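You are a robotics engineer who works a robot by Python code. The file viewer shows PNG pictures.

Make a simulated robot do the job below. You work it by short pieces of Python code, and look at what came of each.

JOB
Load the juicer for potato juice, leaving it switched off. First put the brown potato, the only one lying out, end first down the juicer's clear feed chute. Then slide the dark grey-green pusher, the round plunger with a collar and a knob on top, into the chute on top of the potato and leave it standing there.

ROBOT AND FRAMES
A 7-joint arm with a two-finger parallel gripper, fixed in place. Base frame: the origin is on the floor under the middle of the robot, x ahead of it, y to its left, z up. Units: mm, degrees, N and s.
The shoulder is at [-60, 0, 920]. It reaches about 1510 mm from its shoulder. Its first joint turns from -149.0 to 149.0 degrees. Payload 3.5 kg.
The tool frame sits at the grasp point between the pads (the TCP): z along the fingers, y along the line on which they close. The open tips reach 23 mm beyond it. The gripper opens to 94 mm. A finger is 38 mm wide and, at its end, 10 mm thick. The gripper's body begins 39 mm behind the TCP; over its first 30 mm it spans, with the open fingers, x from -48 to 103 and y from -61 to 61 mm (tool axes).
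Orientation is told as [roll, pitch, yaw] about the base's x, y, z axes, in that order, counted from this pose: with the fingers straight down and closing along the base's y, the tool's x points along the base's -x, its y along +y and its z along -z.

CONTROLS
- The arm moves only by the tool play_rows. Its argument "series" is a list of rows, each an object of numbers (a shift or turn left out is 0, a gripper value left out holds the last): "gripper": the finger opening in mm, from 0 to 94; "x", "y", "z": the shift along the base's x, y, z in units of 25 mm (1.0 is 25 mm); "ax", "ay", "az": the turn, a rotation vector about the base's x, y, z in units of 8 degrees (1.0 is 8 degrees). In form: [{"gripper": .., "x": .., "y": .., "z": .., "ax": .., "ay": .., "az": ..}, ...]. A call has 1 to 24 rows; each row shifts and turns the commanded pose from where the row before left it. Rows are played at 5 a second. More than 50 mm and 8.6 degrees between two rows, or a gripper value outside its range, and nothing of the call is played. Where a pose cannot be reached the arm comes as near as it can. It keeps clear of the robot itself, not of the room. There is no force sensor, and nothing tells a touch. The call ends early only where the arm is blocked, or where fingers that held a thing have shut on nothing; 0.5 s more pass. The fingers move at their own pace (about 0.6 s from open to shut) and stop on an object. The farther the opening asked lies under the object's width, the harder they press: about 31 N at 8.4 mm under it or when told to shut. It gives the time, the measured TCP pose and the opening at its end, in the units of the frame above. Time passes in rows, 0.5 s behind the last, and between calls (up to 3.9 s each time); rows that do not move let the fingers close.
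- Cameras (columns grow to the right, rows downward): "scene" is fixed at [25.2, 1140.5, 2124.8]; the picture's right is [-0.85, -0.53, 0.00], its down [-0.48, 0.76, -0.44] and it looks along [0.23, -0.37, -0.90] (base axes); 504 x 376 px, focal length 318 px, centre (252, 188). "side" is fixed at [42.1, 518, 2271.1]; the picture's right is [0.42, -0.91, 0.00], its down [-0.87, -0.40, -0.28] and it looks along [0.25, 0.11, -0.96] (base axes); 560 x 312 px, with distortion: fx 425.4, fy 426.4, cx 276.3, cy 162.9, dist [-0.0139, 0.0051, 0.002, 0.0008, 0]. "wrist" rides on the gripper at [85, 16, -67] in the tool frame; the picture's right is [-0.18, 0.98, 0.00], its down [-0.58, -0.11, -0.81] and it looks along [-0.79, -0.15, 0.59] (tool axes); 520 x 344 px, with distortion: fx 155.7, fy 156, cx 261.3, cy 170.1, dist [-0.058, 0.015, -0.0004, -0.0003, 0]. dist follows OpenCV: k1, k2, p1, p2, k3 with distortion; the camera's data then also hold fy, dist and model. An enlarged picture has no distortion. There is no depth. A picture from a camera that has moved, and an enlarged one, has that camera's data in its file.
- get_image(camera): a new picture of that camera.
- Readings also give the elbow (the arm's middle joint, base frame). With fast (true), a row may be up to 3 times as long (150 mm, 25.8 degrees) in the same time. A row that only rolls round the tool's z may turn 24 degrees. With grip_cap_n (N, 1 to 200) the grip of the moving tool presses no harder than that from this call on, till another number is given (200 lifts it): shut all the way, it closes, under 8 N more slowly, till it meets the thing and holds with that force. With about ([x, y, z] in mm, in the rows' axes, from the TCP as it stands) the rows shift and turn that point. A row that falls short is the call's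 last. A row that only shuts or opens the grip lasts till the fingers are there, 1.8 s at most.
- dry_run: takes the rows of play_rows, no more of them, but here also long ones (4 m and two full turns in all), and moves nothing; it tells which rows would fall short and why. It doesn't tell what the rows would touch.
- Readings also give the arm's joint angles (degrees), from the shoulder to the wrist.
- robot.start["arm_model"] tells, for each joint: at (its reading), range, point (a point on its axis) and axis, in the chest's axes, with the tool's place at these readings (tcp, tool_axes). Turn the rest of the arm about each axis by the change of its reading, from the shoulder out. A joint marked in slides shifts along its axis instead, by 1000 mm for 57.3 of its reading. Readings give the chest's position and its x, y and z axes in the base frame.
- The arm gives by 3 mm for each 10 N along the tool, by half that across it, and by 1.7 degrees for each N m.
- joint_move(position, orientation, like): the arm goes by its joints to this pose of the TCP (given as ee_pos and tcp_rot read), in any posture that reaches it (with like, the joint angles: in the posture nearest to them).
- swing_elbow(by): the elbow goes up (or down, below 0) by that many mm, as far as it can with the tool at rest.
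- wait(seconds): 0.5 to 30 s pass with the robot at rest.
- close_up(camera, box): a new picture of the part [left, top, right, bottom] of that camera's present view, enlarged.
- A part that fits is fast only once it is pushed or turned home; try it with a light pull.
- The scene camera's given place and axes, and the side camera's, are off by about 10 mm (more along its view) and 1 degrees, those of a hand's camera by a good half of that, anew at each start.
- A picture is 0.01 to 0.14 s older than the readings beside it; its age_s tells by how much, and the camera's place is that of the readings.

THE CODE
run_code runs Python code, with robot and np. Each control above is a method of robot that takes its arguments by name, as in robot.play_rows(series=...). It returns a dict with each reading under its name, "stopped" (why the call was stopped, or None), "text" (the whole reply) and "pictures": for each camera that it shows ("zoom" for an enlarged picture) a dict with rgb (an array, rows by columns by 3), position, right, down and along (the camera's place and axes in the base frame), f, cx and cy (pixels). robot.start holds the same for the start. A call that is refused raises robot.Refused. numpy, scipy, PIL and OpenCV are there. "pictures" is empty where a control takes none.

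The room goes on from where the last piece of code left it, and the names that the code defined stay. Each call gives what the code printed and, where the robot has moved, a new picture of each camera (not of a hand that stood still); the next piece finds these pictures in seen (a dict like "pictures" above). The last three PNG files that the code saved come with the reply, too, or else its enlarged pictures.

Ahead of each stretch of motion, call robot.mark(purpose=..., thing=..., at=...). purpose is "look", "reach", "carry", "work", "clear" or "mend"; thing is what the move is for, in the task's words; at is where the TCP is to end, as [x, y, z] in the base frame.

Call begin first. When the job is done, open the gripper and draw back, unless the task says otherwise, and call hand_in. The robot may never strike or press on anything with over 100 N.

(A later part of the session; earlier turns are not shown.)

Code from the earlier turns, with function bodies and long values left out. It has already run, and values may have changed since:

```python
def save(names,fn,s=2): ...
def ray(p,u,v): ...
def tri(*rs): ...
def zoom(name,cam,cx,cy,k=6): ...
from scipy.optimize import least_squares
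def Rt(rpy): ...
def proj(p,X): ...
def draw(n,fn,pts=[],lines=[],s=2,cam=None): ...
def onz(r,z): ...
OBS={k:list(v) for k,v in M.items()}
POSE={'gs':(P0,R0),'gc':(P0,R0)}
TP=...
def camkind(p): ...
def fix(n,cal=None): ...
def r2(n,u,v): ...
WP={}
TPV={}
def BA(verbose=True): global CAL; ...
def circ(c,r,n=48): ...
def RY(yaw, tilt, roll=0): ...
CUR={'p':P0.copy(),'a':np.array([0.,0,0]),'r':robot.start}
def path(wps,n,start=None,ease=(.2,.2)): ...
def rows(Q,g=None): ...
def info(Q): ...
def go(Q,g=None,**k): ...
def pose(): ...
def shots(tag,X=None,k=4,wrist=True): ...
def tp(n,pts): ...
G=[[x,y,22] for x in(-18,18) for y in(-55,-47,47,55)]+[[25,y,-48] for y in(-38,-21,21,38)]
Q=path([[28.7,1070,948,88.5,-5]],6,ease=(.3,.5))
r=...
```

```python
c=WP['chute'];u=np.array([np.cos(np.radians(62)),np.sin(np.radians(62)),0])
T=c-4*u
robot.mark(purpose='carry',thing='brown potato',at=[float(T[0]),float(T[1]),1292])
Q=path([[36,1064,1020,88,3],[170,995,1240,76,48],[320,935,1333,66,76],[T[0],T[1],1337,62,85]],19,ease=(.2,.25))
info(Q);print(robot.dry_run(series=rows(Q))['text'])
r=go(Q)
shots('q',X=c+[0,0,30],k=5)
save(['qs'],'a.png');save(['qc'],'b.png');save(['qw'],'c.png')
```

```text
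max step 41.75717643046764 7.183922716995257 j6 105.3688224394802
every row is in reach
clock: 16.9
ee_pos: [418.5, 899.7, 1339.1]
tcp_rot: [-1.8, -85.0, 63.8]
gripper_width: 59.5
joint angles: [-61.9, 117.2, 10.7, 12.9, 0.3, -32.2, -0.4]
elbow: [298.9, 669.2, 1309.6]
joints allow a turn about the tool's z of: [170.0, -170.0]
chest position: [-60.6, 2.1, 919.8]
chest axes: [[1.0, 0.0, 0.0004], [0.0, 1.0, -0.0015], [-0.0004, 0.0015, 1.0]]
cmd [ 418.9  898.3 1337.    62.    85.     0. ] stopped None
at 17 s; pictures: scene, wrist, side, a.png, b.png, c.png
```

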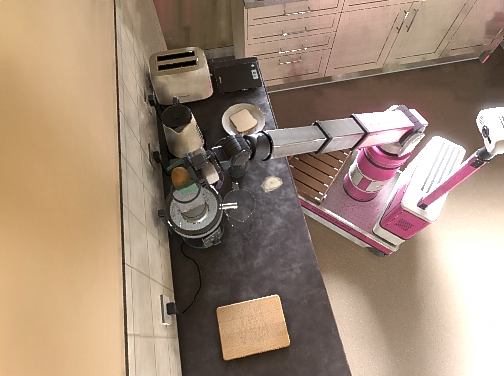

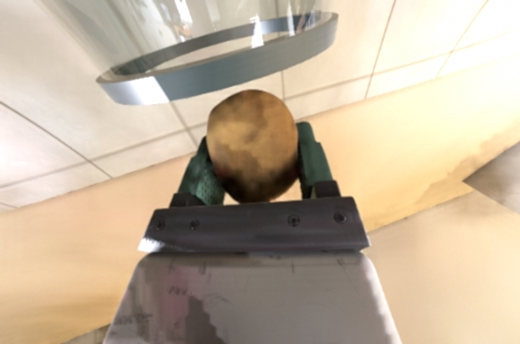

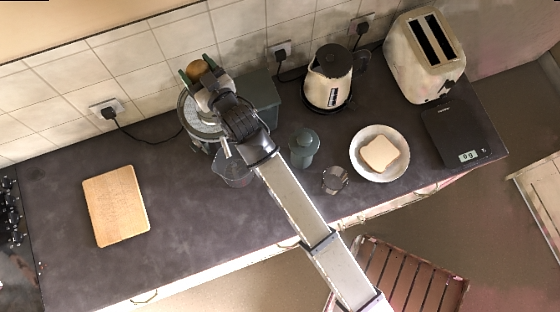

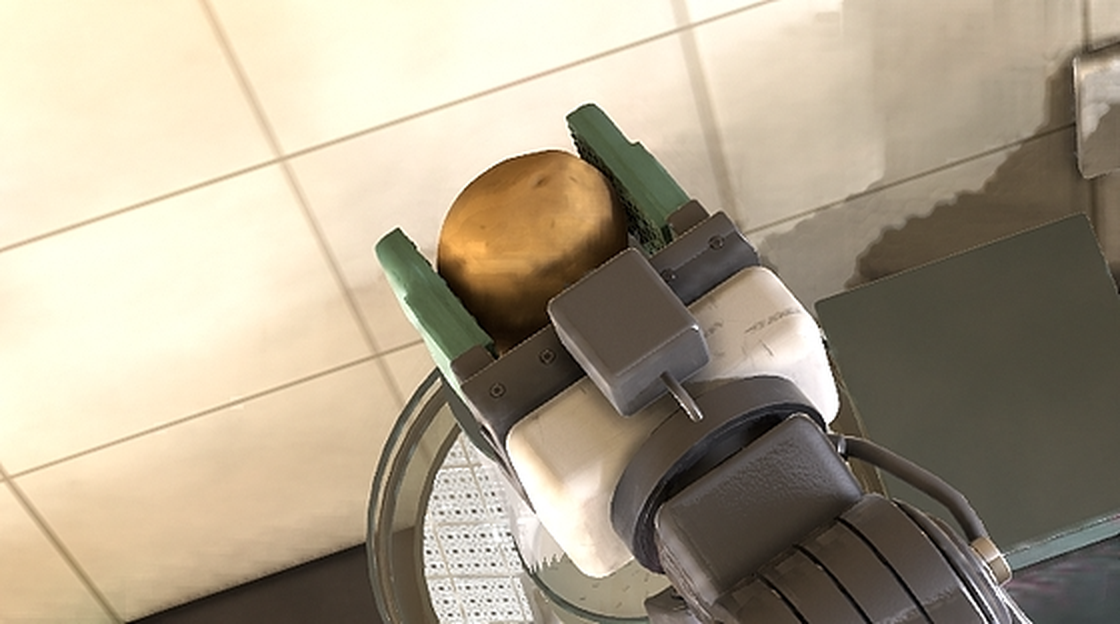

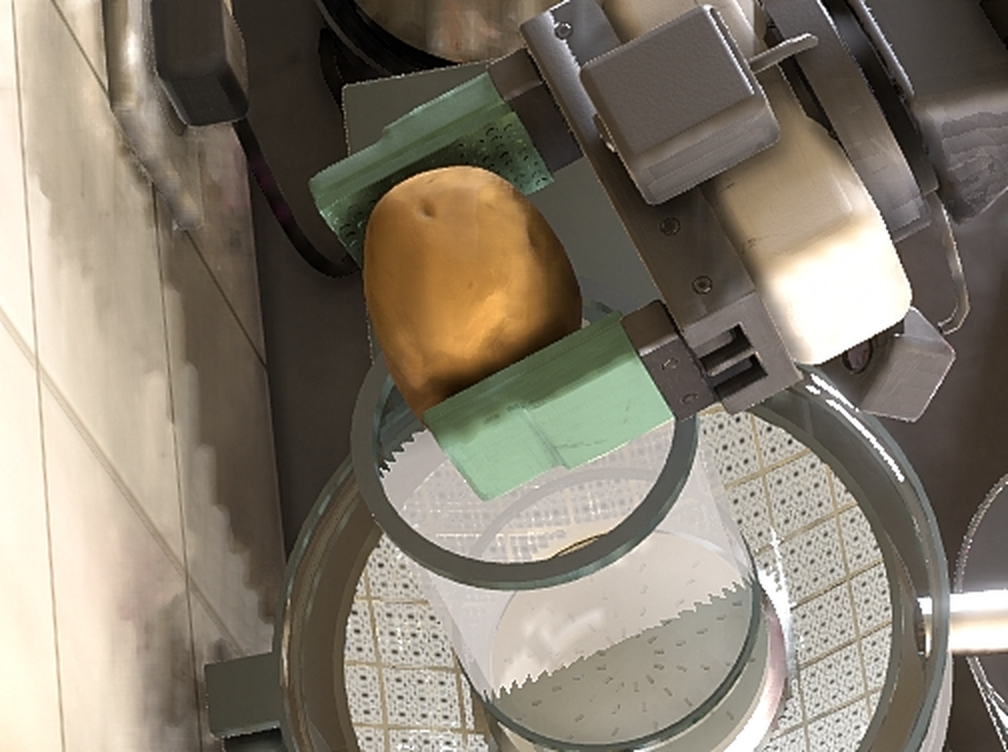

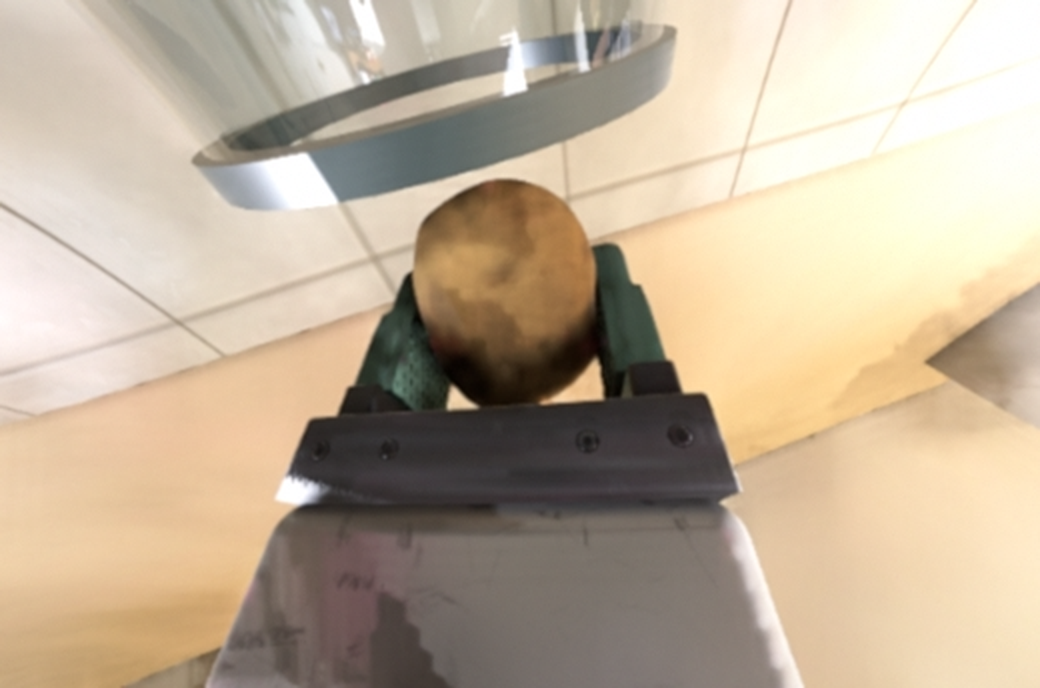

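```python
TP['sb1']=([-25,38,-48],np.array([.7,2,1]),[('qs',497,390),('qc',703,285)])
TP['sb2']=([-25,21,-48],np.array([.7,2,1]),[('qs',547,356),('qc',670,226)])
TP['sb4']=([-25,-38,-48],np.array([.7,2,1]),[('qs',716,242),('qc',563,30)])
for k in('sb1','sb2','sb4'):
    X,e=tri(*[r2(*o) for o in TP[k][2]]);P,R=POSE['qs'];print(k,R.T@(X-P),e)
BA(False)
c=WP['chute'];print(c,WP['knob'],WP['collar'],[TPV[k] for k in('sb1','sb2','sb4')])
print('eye',tri(r2('qs',541,182),r2('qc',428,210)))
L=[circ(c,39),circ(c,44.5)]
L2=[circ(c+[0,0,h],29) for h in(40,85)]
draw('qw','c.png',lines=L+[circ(c-[0,0,5],44.5)]+L2,cam=fix('qw'));draw('qs','a.png',lines=L+L2,cam=fix('qs'));draw('qc','b.png',lines=L+L2,cam=fix('qc'))
```

```text
sb1 [-26.   39.7 -47.5] [0.1, 0.1]
sb2 [-25.9  21.8 -47.4] [0.0, 0.0]
sb4 [-26.  -39.3 -47.3] [0.1, 0.1]
b3 nw [ 0.6 -3.2]
tipPo mc [-2.8 -5.2]
tipPo2 mc [-1.6 -3. ]
c2 ns [2.7 1. ]
c4 ns [3.  0.3]
cost 29.73450270753376
[[-0.73, -0.71, 1.05, 0.1, -0.16, 0.01], [5.62, -6.06, -1.12, 0.18, 0.09, 1.1], [4.13, 4.54, -1.33, 0.35, 0.42, 0.0]]
[ 420.8  901.5 1264.9] [ 449.6  614.2 1104.4] [ 449.4  614.  1076.8] [array([-25. ,  39.4, -47.9]), array([-25. ,  21.5, -47.8]), array([-25.2, -39.5, -47.7])]
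eye (array([ 428.1,  897.7, 1368.8]), [0.0, 0.0])
at 17 s; pictures: c.png, a.png, b.png
```

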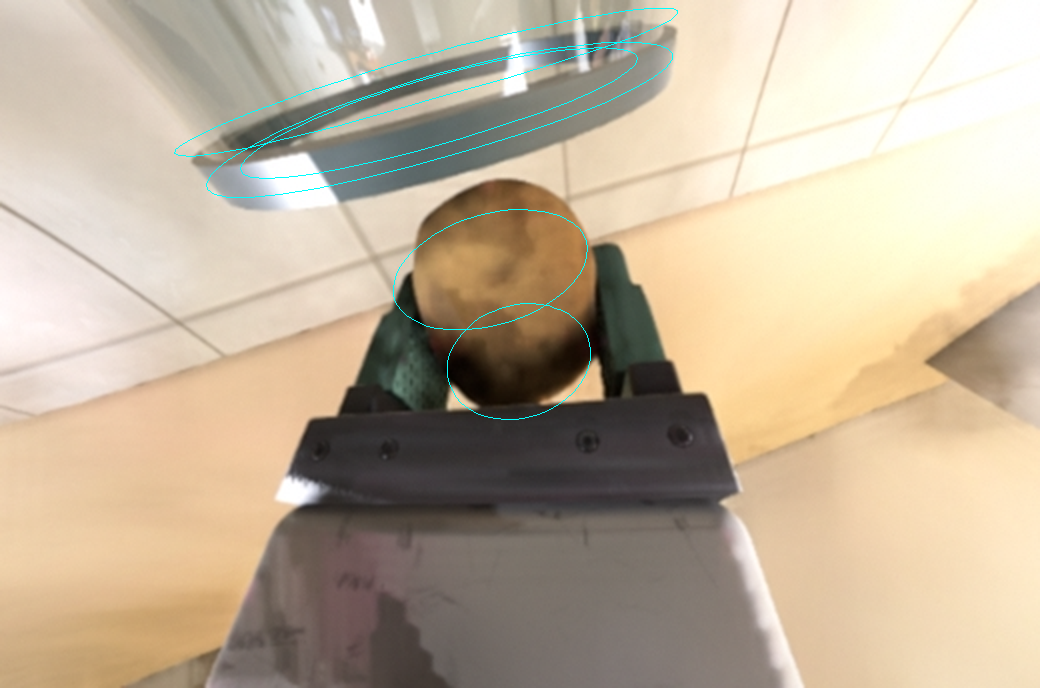

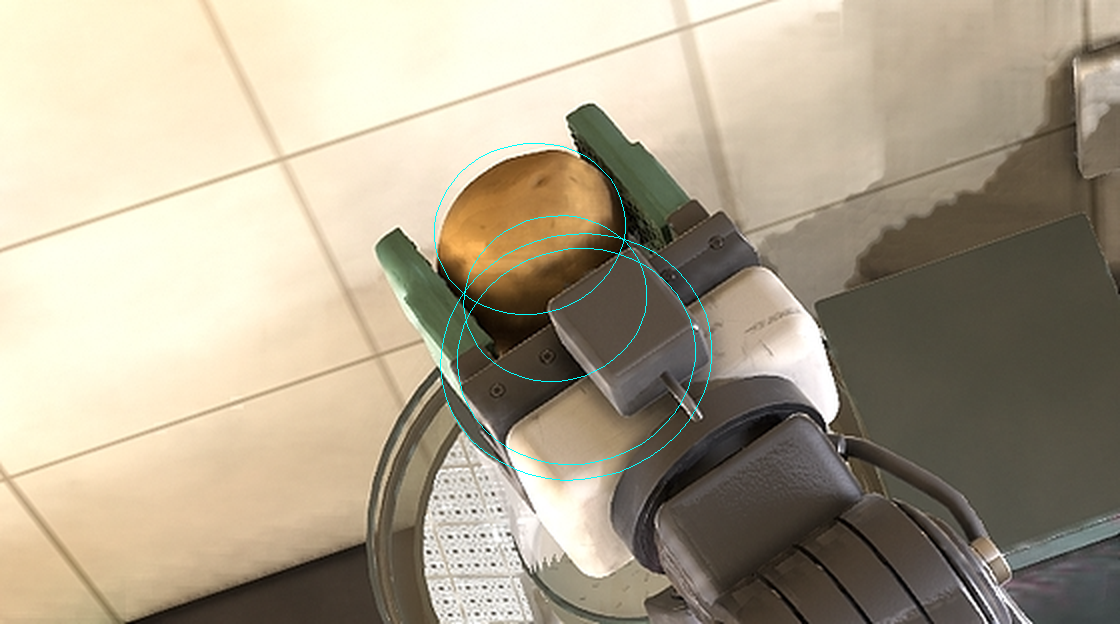

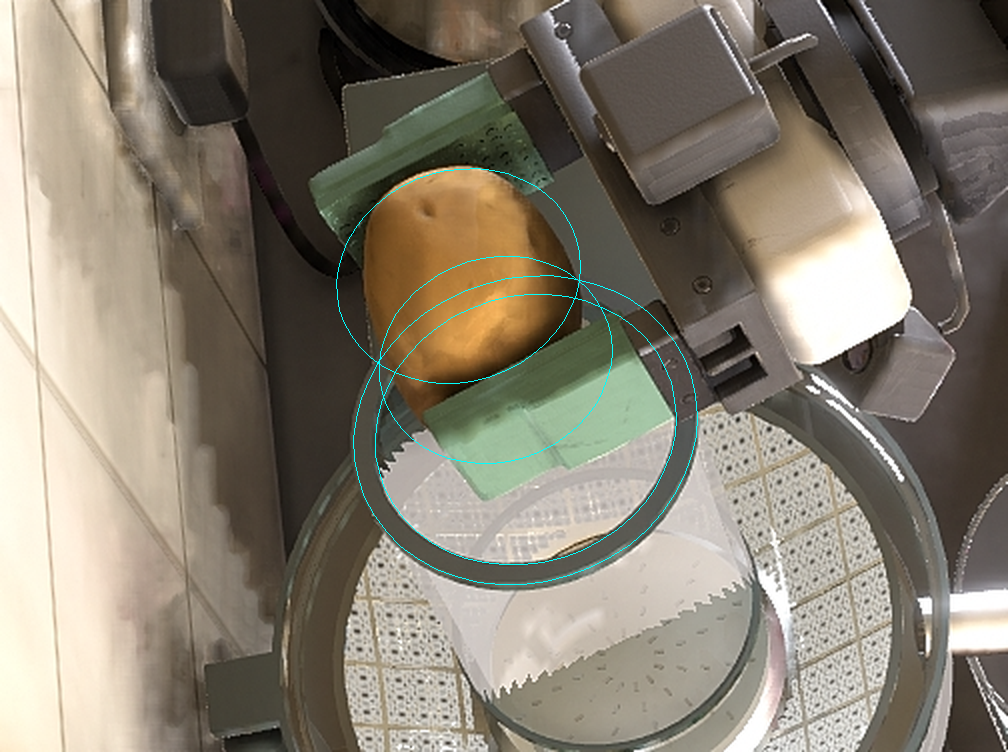

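```python
robot.mark(purpose='carry',thing='brown potato',at=[419.5,898.3,1291])
Q=path([[419.5,898.3,1291,62,85]],5,ease=(.3,.5))
r=go(Q)
shots('r',X=c+[0,0,10],k=5)
save(['rw'],'c.png');save(['rc'],'b.png')
if r['stopped'] is None and np.linalg.norm(pose()[0]-Q[-1,:3])<4 and abs(r['gripper_width']-59.5)<1:
    robot.mark(purpose='clear',thing='brown potato',at=[419.5,898.3,1291])
    r=robot.play_rows(series=[{'gripper':78}]);CUR['r']=r;print(r['text'])
    shots('s',X=c+[0,0,-60],k=4)
    save(['sc'],'a.png')
```

```text
clock: 18.1
ee_pos: [418.0, 899.8, 1292.1]
tcp_rot: [-1.8, -84.9, 63.8]
gripper_width: 59.5
joint angles: [-61.9, 114.7, 10.2, 12.3, 0.4, -29.7, -0.4]
elbow: [296.1, 667.4, 1267.7]
joints allow a turn about the tool's z of: [170.0, -170.0]
chest position: [-60.6, 2.1, 919.8]
chest axes: [[1.0, 0.0, 0.0004], [0.0, 1.0, -0.0016], [-0.0004, 0.0016, 1.0]]
cmd [ 419.5  898.3 1291.    62.    85.     0. ] stopped None
clock: 18.8
ee_pos: [418.4, 899.9, 1292.2]
tcp_rot: [-2.3, -85.0, 64.3]
gripper_width: 77.7
joint angles: [-61.8, 114.7, 10.2, 12.3, 0.4, -29.7, -0.5]
elbow: [298.2, 667.5, 1267.3]
joints allow a turn about the tool's z of: [170.0, -170.0]
chest position: [-60.6, 2.1, 919.8]
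chest axes: [[1.0, 0.0, 0.0005], [0.0, 1.0, -0.0015], [-0.0005, 0.0015, 1.0]]
at 19 s; pictures: scene, wrist, side, c.png, b.png, a.png
```

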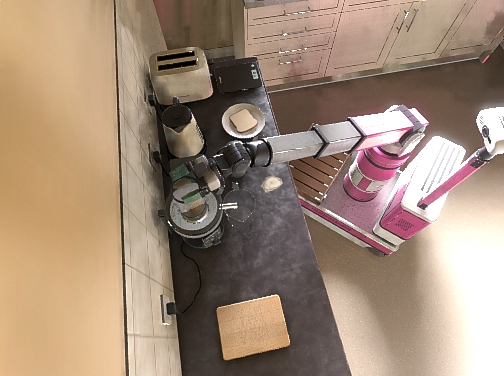

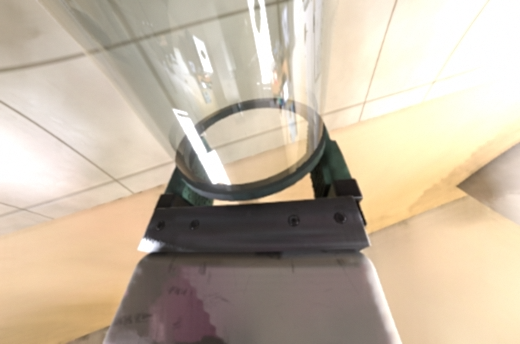

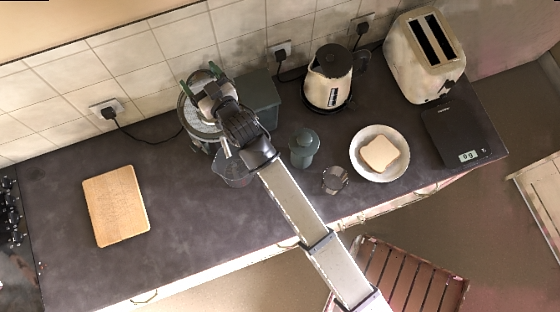

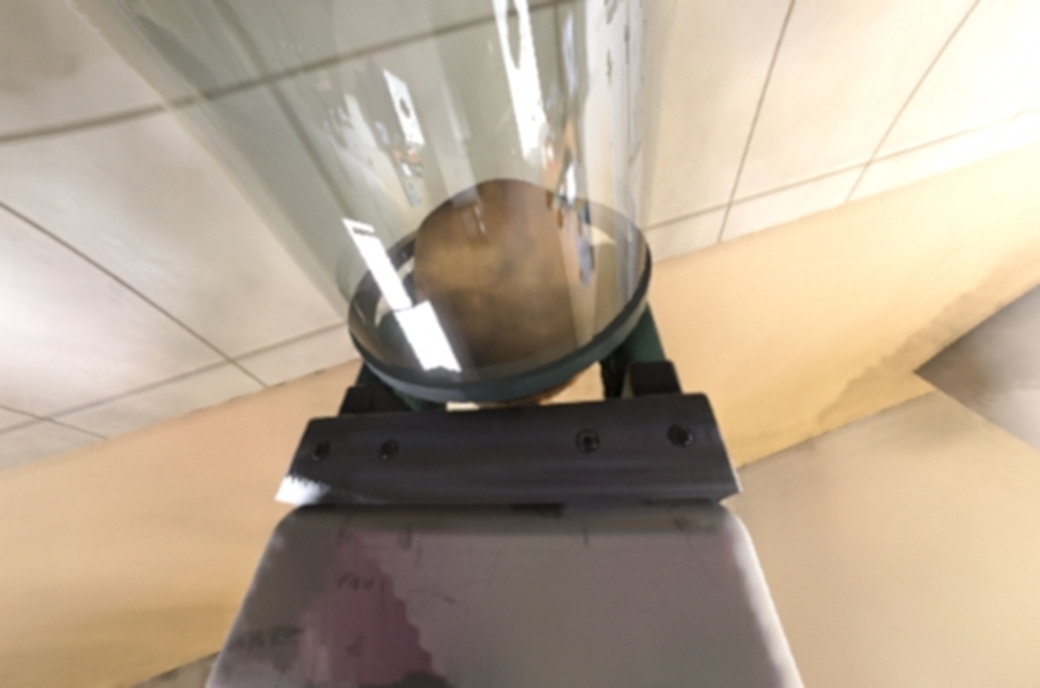

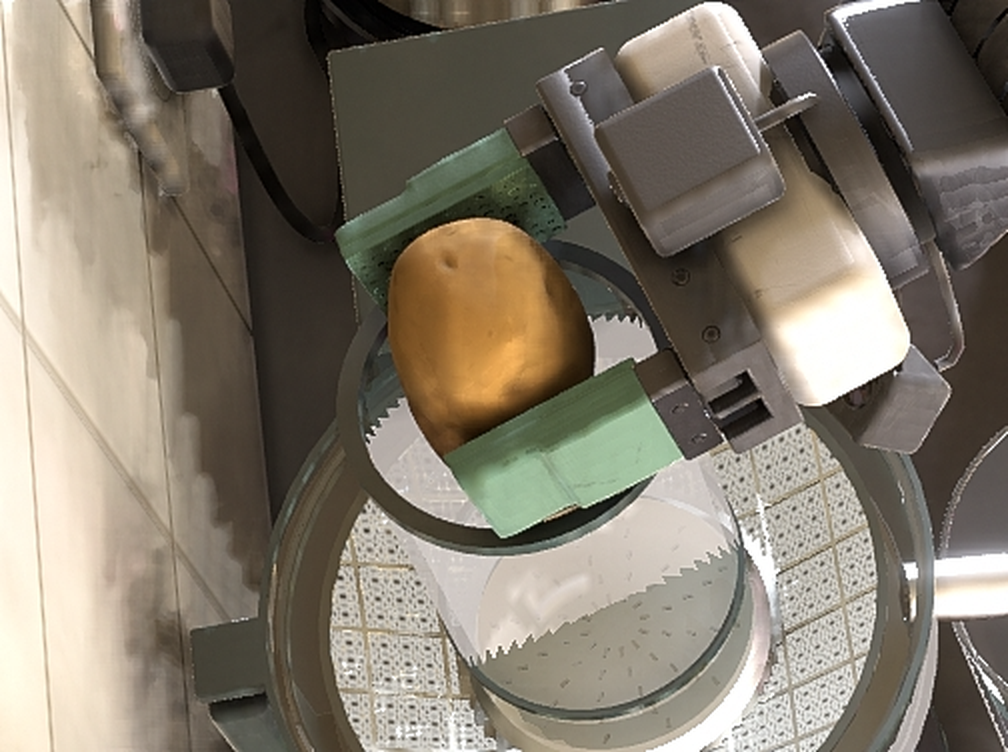

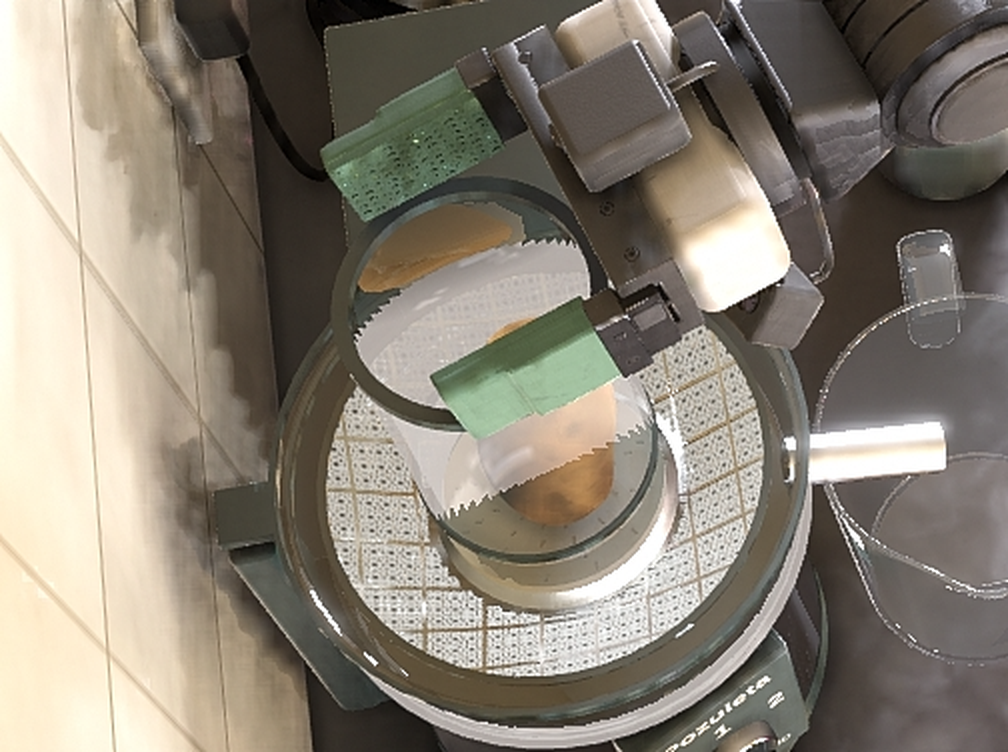

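```python
def fitcirc(obs,x0):
    def f(x):
        return [np.linalg.norm(onz(r2(n,u,v),x[2])[:2]-x[:2])-x[3] for n,pp in obs.items() for u,v in pp]
    s=least_squares(f,x0);return s.x,np.abs(s.fun).max()
print('collar',fitcirc({'ps':[(374,245),(400,155),(470,90),(560,69),(660,95),(725,165),(746,240)],'pc':[(353,265),(385,190),(440,153),(495,144),(560,158),(615,203),(637,262)]},[450,614,1077,45]))
print('knob',fitcirc({'ps':[(475,205),(500,145),(566,119),(630,143),(658,205),(630,268),(566,293),(500,266)],'pc':[(420,218),(440,172),(490,156),(540,175),(558,215),(540,260),(490,279),(440,262)]},[450,614,1104,22]))
print('base',fitcirc({'ps':[(395,455),(415,508),(465,549),(527,563),(590,549),(635,510),(655,465)],'pc':[(416,525),(435,565),(475,592),(520,598),(570,583),(605,550),(617,515)]},[450,614,903,37]))
print('rim in',fitcirc({'cs':[(333,195),(350,260),(410,320),(490,339),(580,322),(650,272),(692,175),(670,90),(600,30),(520,12),(430,35),(360,105)],'cc':[(293,290),(310,355),(370,405),(440,416),(520,392),(585,330),(607,258),(585,185),(530,141),(460,129),(380,152),(315,215)]},[420,901,1265,39]))
k=WP['knob']
L=[circ([k[0],k[1],z],r) for z,r in((1104.4,22),(1077,45.7),(905,37))]
draw('ps','a.png',lines=L,cam=fix('ps'));draw('pc','b.png',lines=L,cam=fix('pc'))
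draw('sw','c.png',lines=[circ(c,39),circ(c,44.5),circ(c-[0,0,5],44.5)],cam=fix('sw'),s=3)
```

```text
collar (array([ 449.9,  613.7, 1075.8,   46. ]), np.float64(0.7615328486367474))
knob (array([ 449.8,  614.1, 1103.8,   22.5]), np.float64(0.7855423210517358))
base (array([449.9, 613.3, 911.2,  36.8]), np.float64(0.4152093987065868))
rim in (array([ 420.8,  901.3, 1266.8,   39.2]), np.float64(1.1885794611397245))
at 19 s; pictures: a.png, b.png, c.png
```

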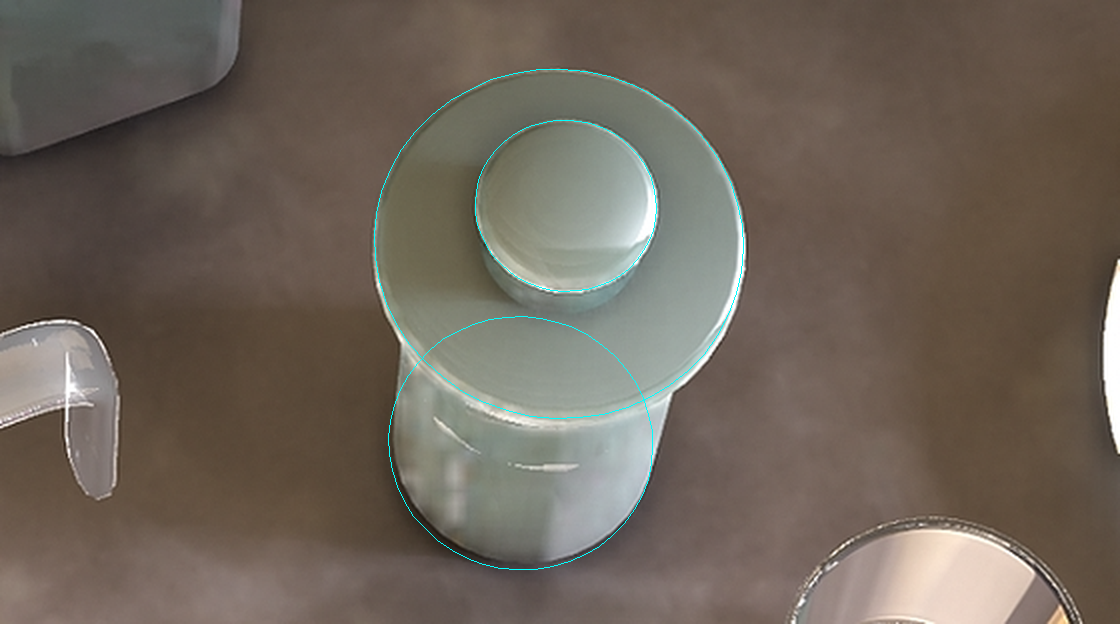

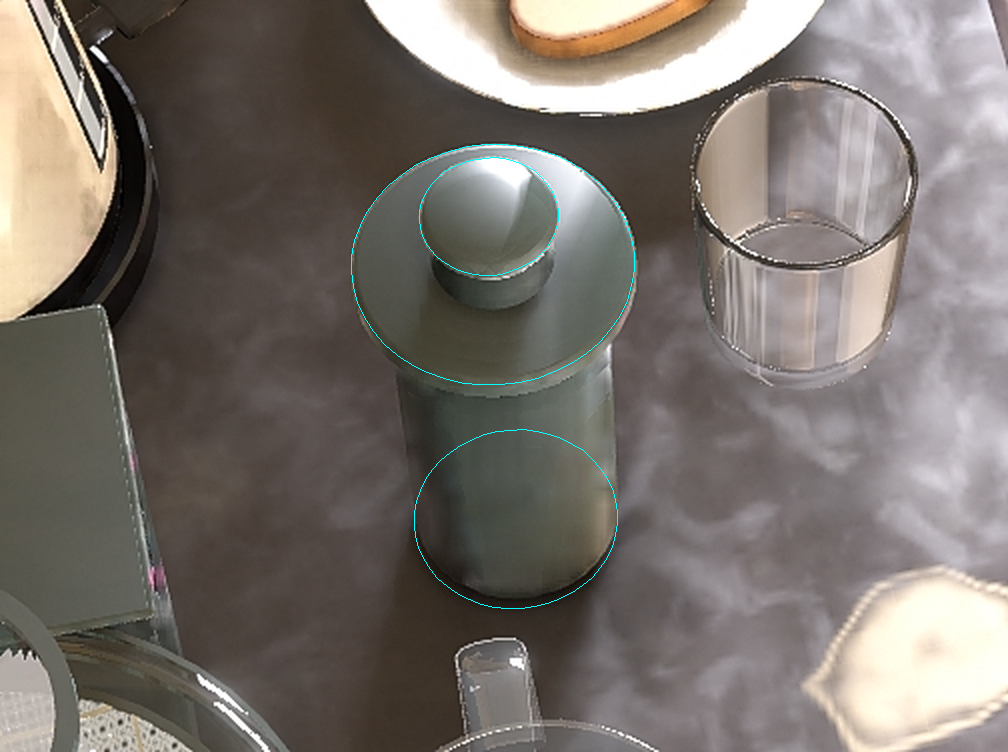

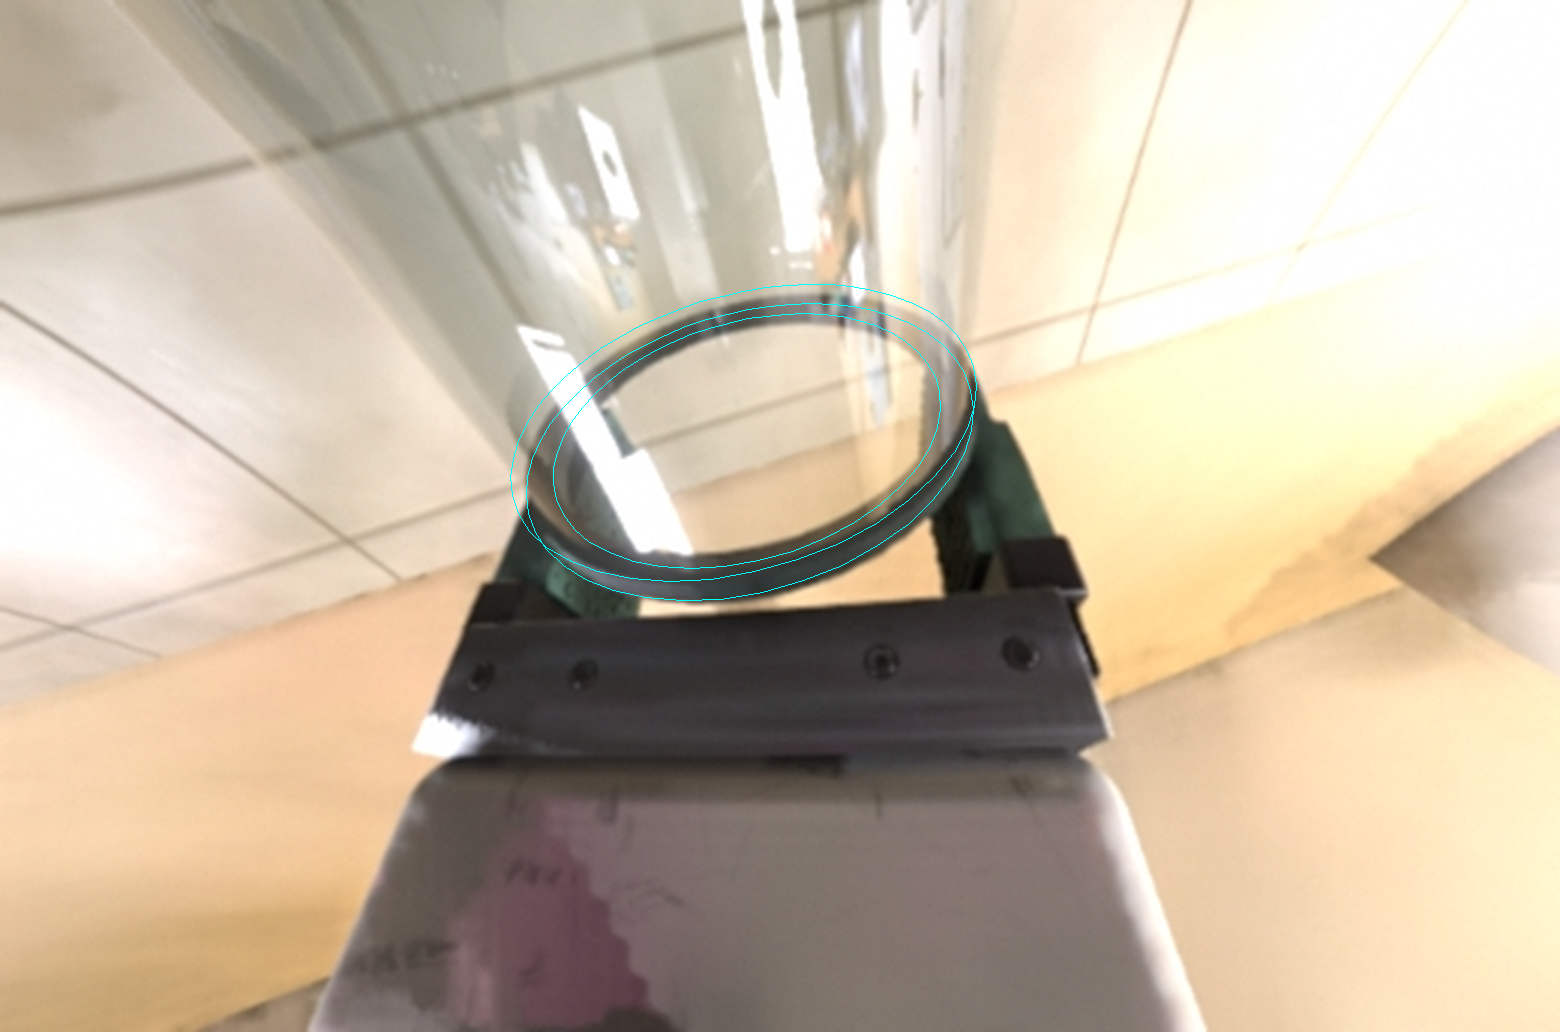

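```python
robot.mark(purpose='reach',thing='dark grey-green pusher',at=[450,614,1109])
Q=path([[417,855,1308,61,79],[432,700,1268,54,47],[445,616,1170,50.5,31],[450.2,613.7,1109,50.3,30]],15,ease=(.25,.4))
info(Q);print(Q);print(robot.dry_run(series=rows(Q))['text'])
r=go(Q,78)
shots('t',k=5)
L=[circ([449.8,614,z],r_) for z,r_ in((1104,22.3),(1076.5,45.8))]
draw('tw','c.png',lines=L,cam=fix('tw'),s=3);draw('tc','b.png',tp('tc',[TPV[k] for k in('sb1','sb2','sb4')]),lines=L,cam=fix('tc'))
```

```text
max step 40.27108167204375 6.936407006049647 j6 88.32585173331779
[[ 419.5  898.3 1291.    62.    85.     0. ]
 [ 418.9  890.7 1295.    61.8   84.     0. ]
 [ 417.6  873.4 1303.5   61.5   81.7    0. ]
 [ 417.1  844.  1307.8   60.7   77.2    0. ]
 [ 419.   808.2 1303.9   59.3   70.4    0. ]
 [ 422.1  776.4 1296.9   57.8   63.6    0. ]
 [ 425.9  746.  1287.3   56.2   56.8    0. ]
 [ 430.1  715.  1274.9   54.7   50.1    0. ]
 [ 434.3  681.2 1256.9   53.2   43.4    0. ]
 [ 438.   650.6 1231.    52.    37.7    0. ]
 [ 441.7  626.7 1200.5   51.    33.3    0. ]
 [ 444.9  616.  1170.6   50.5   31.     0. ]
 [ 447.3  614.5 1145.2   50.4   30.4    0. ]
 [ 448.9  613.9 1126.4   50.3   30.1    0. ]
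 [ 449.8  613.7 1114.4   50.3   30.     0. ]
 [ 450.2  613.7 1109.    50.3   30.     0. ]]
every row is in reach
clock: 22.9
ee_pos: [447.7, 614.7, 1140.0]
tcp_rot: [-3.5, -30.4, 52.1]
gripper_width: 77.7
joint angles: [-51.0, 117.5, 6.5, 8.4, -2.9, -86.9, -0.8]
elbow: [331.4, 483.0, 1242.8]
joints allow a turn about the tool's z of: [170.0, -170.0]
chest position: [-60.2, 1.1, 919.0]
chest axes: [[1.0, 0.0, 0.0005], [0.0, 1.0, -0.0009], [-0.0005, 0.0009, 1.0]]
stopped in row 15: the arm was blocked; the commanded pose is now the measured one
cmd [ 450.2  613.7 1109.    50.3   30.     0. ] stopped stopped in row 15: the arm was blocked; the commanded pose is now the measured one
at 23 s; pictures: scene, wrist, side, c.png, b.png
```

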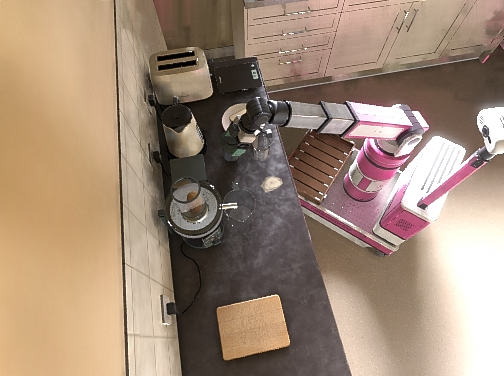

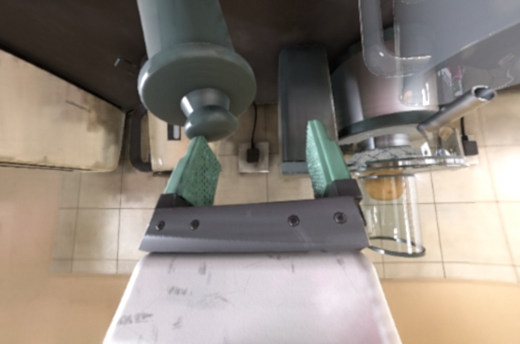

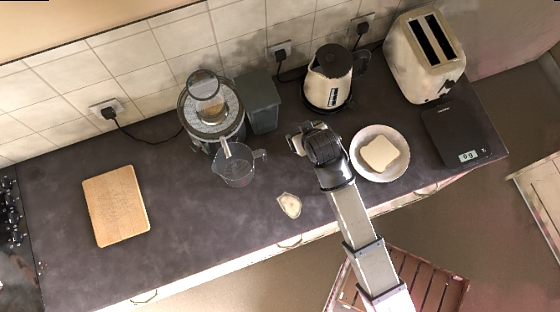

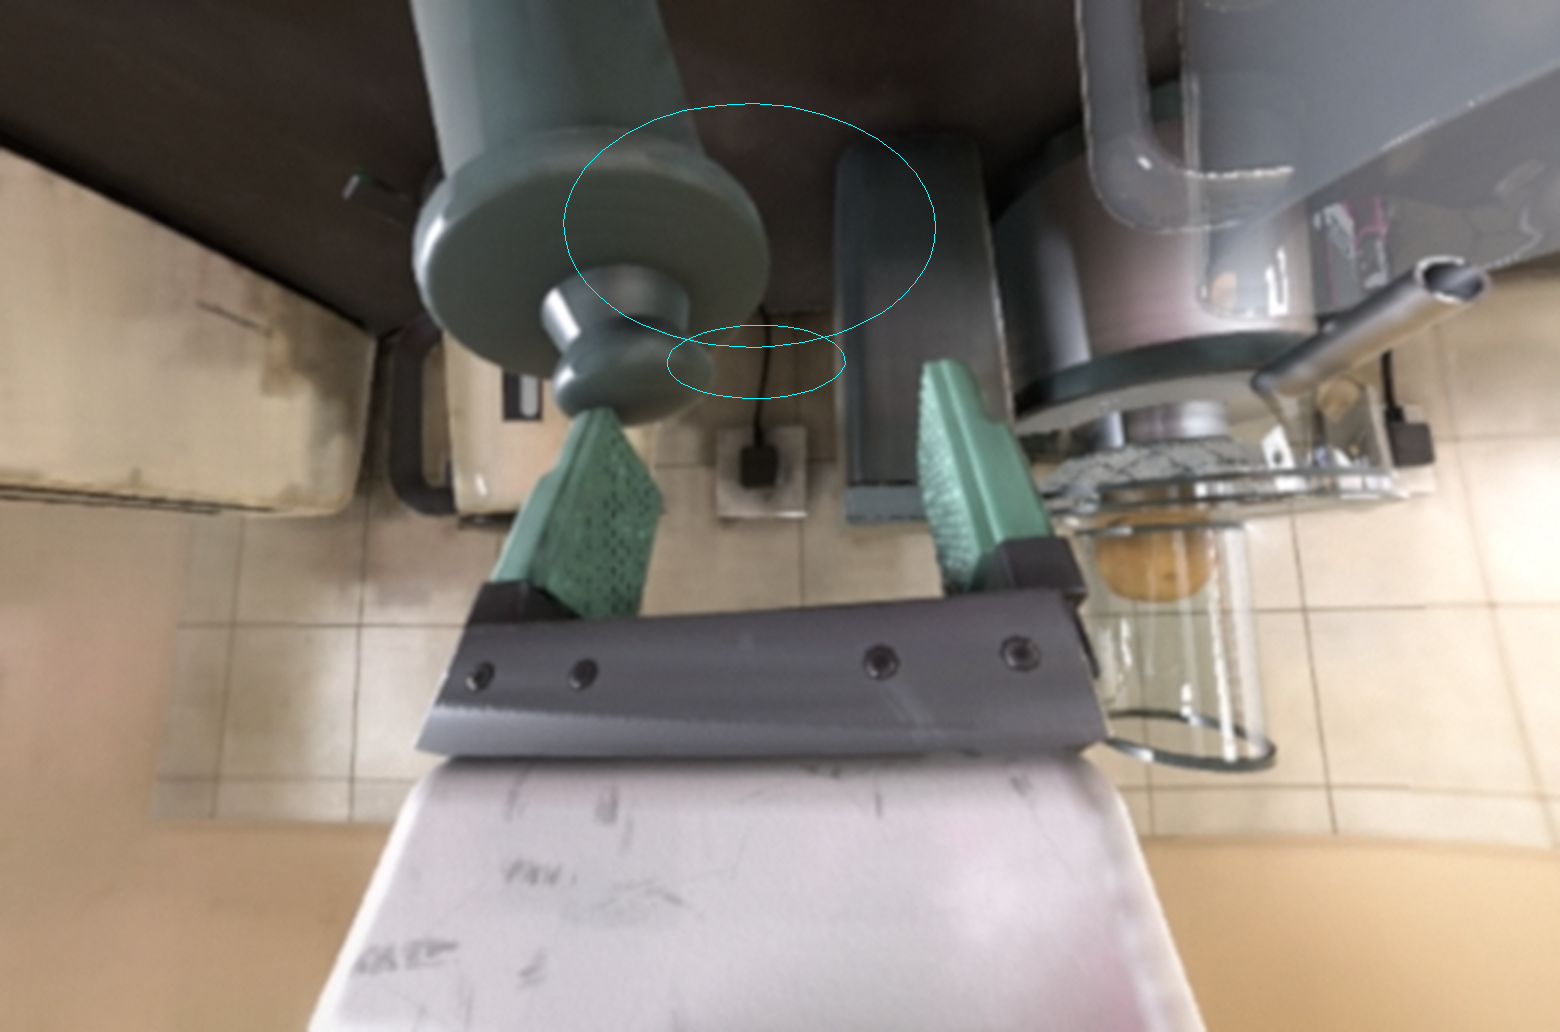

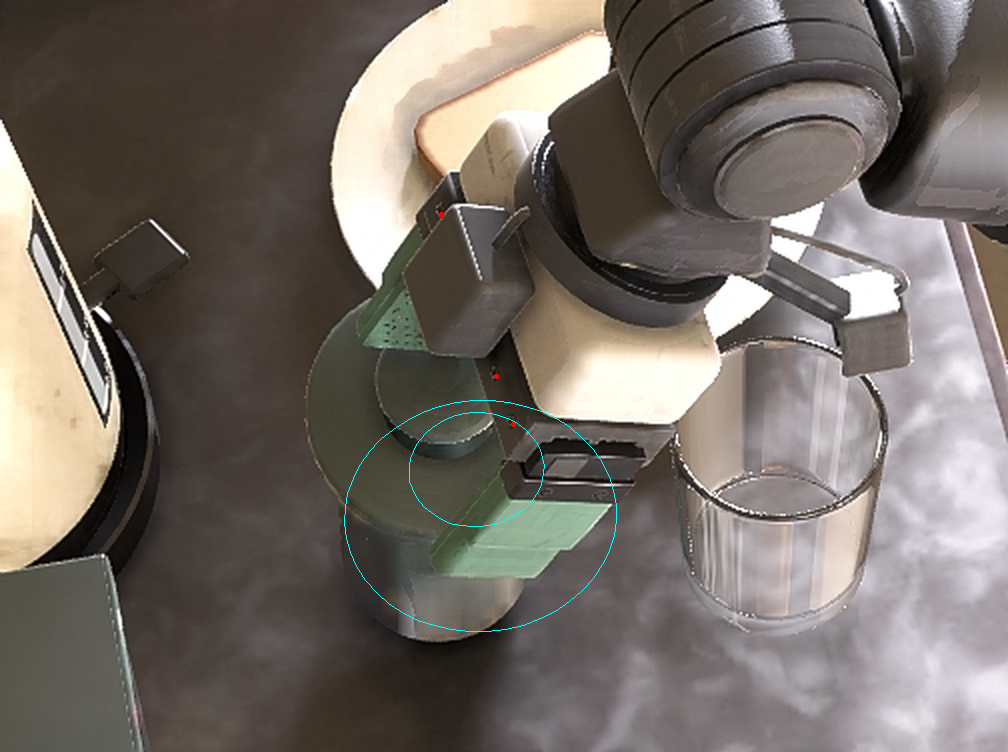

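```python
zoom('u1','scene',232,158,6);zoom('u2','side',312,148,6);zoom('u3','wrist',200,80,2.2)
for n in('u1','u2','u3'): POSE[n]=pose()
L=[circ([449.8,614,z],r_) for z,r_ in((911,36.8),)]
draw('u1','a.png',lines=L,cam=fix('u1'));draw('u2','b.png',lines=L,cam=fix('u2'));draw('sc','c.png',lines=L,cam=fix('sc'))
```

```text
at 23 s; pictures: a.png, b.png, c.png
```

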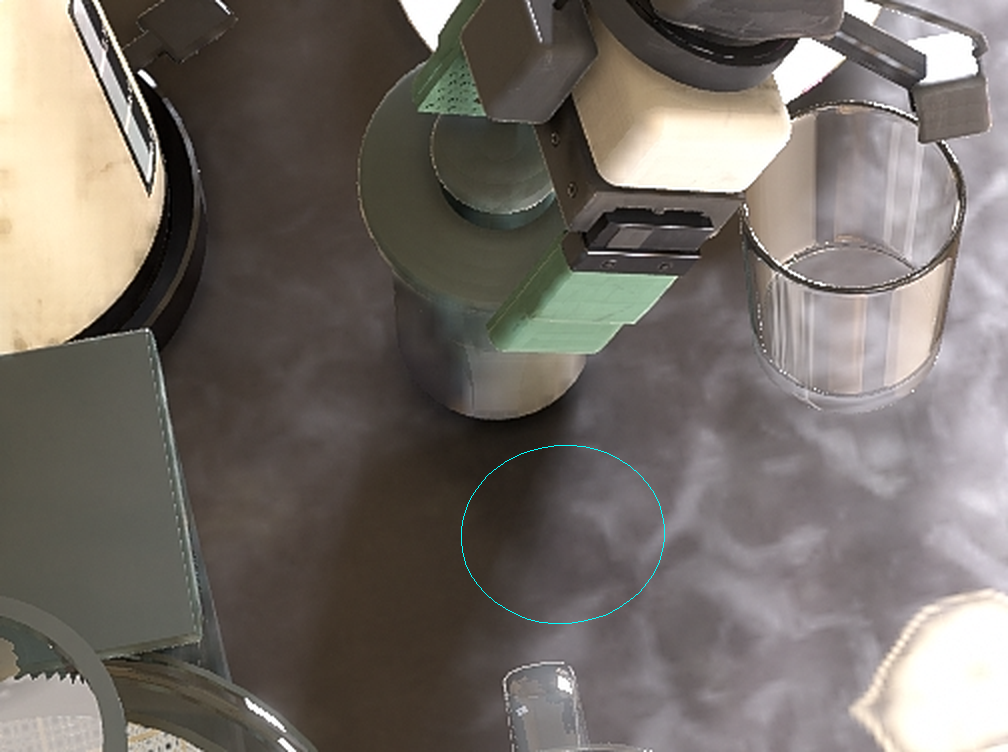

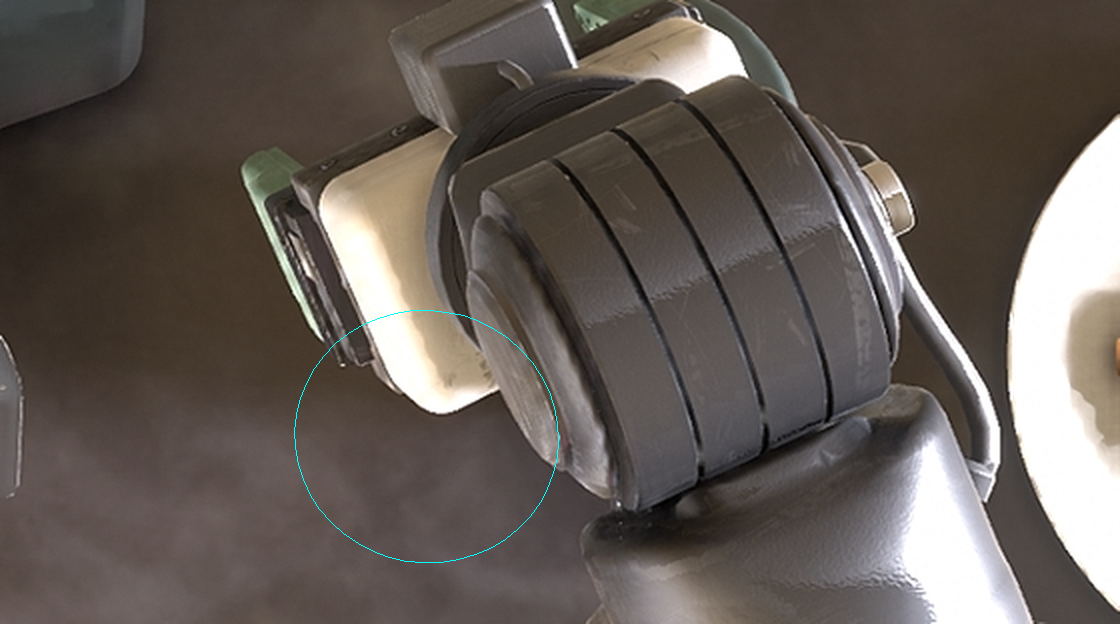

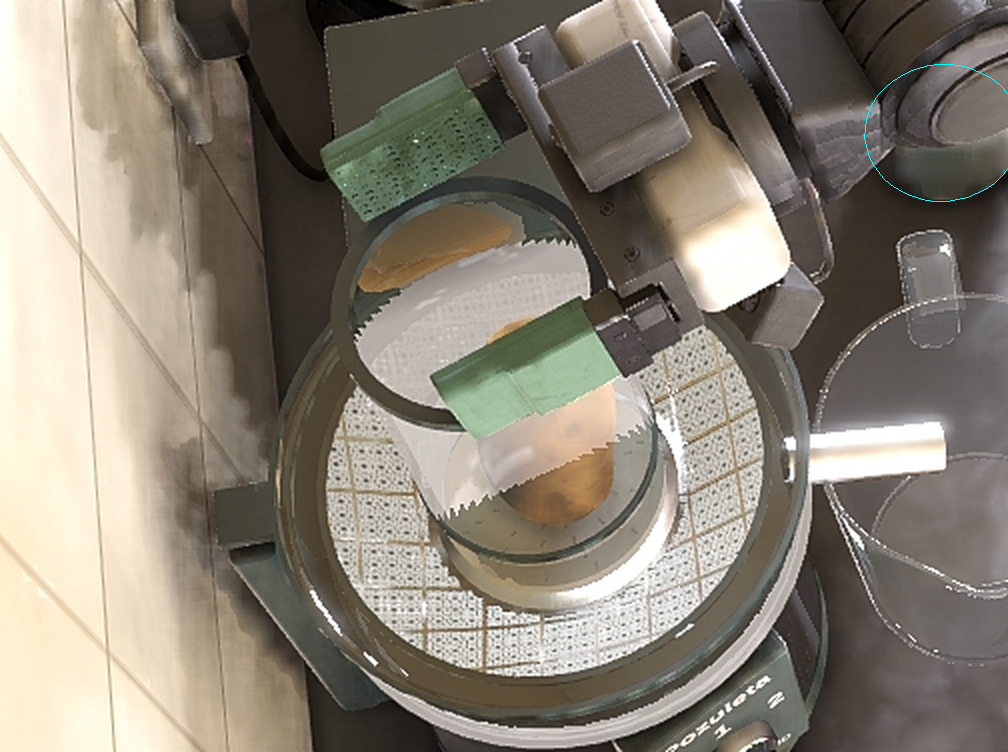

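```python
def axis(a,b): n=np.array([np.tan(np.radians(a)),np.tan(np.radians(b)),1]);return n/np.linalg.norm(n)
def circ3(c,n,r,m=48):
    e1=np.cross(n,[0,1,0]);e1/=np.linalg.norm(e1);e2=np.cross(n,e1);a=np.linspace(0,2*np.pi,m+1)
    return c+r*(np.outer(np.cos(a),e1)+np.outer(np.sin(a),e2))
RINGS={'knob':(0,22.5),'collar':(-28,46),'base':(-192.6,36.8)}
def fitpush(obs,sides,x0):
    def f(x):
        K=x[:3];n=axis(*x[3:]);r=[]
        for ring,nm,pp in obs:
            h,rad=RINGS[ring];C=K+h*n
            for u,v in pp:
                o,d=r2(nm,u,v);X=o+d*((C-o)@n)/(d@n);r.append(np.linalg.norm(X-C)-rad)
        for nm,pp in sides:
            for u,v in pp:
                o,d=r2(nm,u,v);w=np.cross(d,n);w/=np.linalg.norm(w);r.append(abs((K-o)@w)-36.8)
        return np.array(r)
    s=least_squares(f,x0);print(s.x,s.fun);return s.x[:3],axis(*s.x[3:])
def pl(K,n): return [circ3(K+h*n,n,r_) for h,r_ in RINGS.values()]
w=lambda pp:[(u/1.5,v/1.5) for u,v in pp]
K,n=fitpush([('collar','u1',[(358,180),(372,118),(410,73)]),('knob','u1',[(430,150),(445,190),(500,214),(545,198)]),('base','u1',[(400,350),(425,395),(490,419),(550,403),(583,365)]),
 ('collar','u2',[(745,25),(790,85)]),('collar','tw',w([(414,260),(440,325),(500,365),(768,260),(745,325)]))],
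 [('tw',w([(412,5),(440,160),(658,5),(697,140)])),('u1',[(394,290)])],[480,595,1104,-15,5])
print(K,n,'tilt',np.degrees(np.arccos(n[2])),'lean az',np.degrees(np.arctan2(n[1],n[0])),'base',K-200*n)
P,R=pose();print('knob in tool',R.T@(K-P),'axis in tool',np.round(R.T@n,3).tolist())
print('finger corners',[P+R@np.array([x,y,23]) for x in(19,-19) for y in(-39,-48)])
draw('u1','a.png',lines=pl(K,n),cam=fix('u1'));draw('u3','b.png',lines=pl(K,n),cam=fix('u3'))
```

```text
[ 478.1  594.3 1106.1  -11.7   10.2] [-0.6  0.1  0.6 -0.7 -1.2 -1.7 -1.2 -1.4 -1.  -2.4 -1.9 -1.2  1.3  2.2
  0.2 -2.2 -3.5  0.   1.7 -2.7 -1.4  1.9  0.3 -1. ]
[ 478.1  594.3 1106.1] [-0.2  0.2  1. ] tilt 15.308313843293135 lean az 139.04316813543292 base [518.  559.7 913.2]
knob in tool [ 14.9 -34.6  32.8] axis in tool [-0.5, 0.213, -0.839]
finger corners [array([ 475.9,  585.2, 1112.6]), array([ 482.8,  579.5, 1113.1]), array([ 496. ,  611.1, 1131.9]), array([ 502.9,  605.3, 1132.3])]
at 23 s; pictures: a.png, b.png
```

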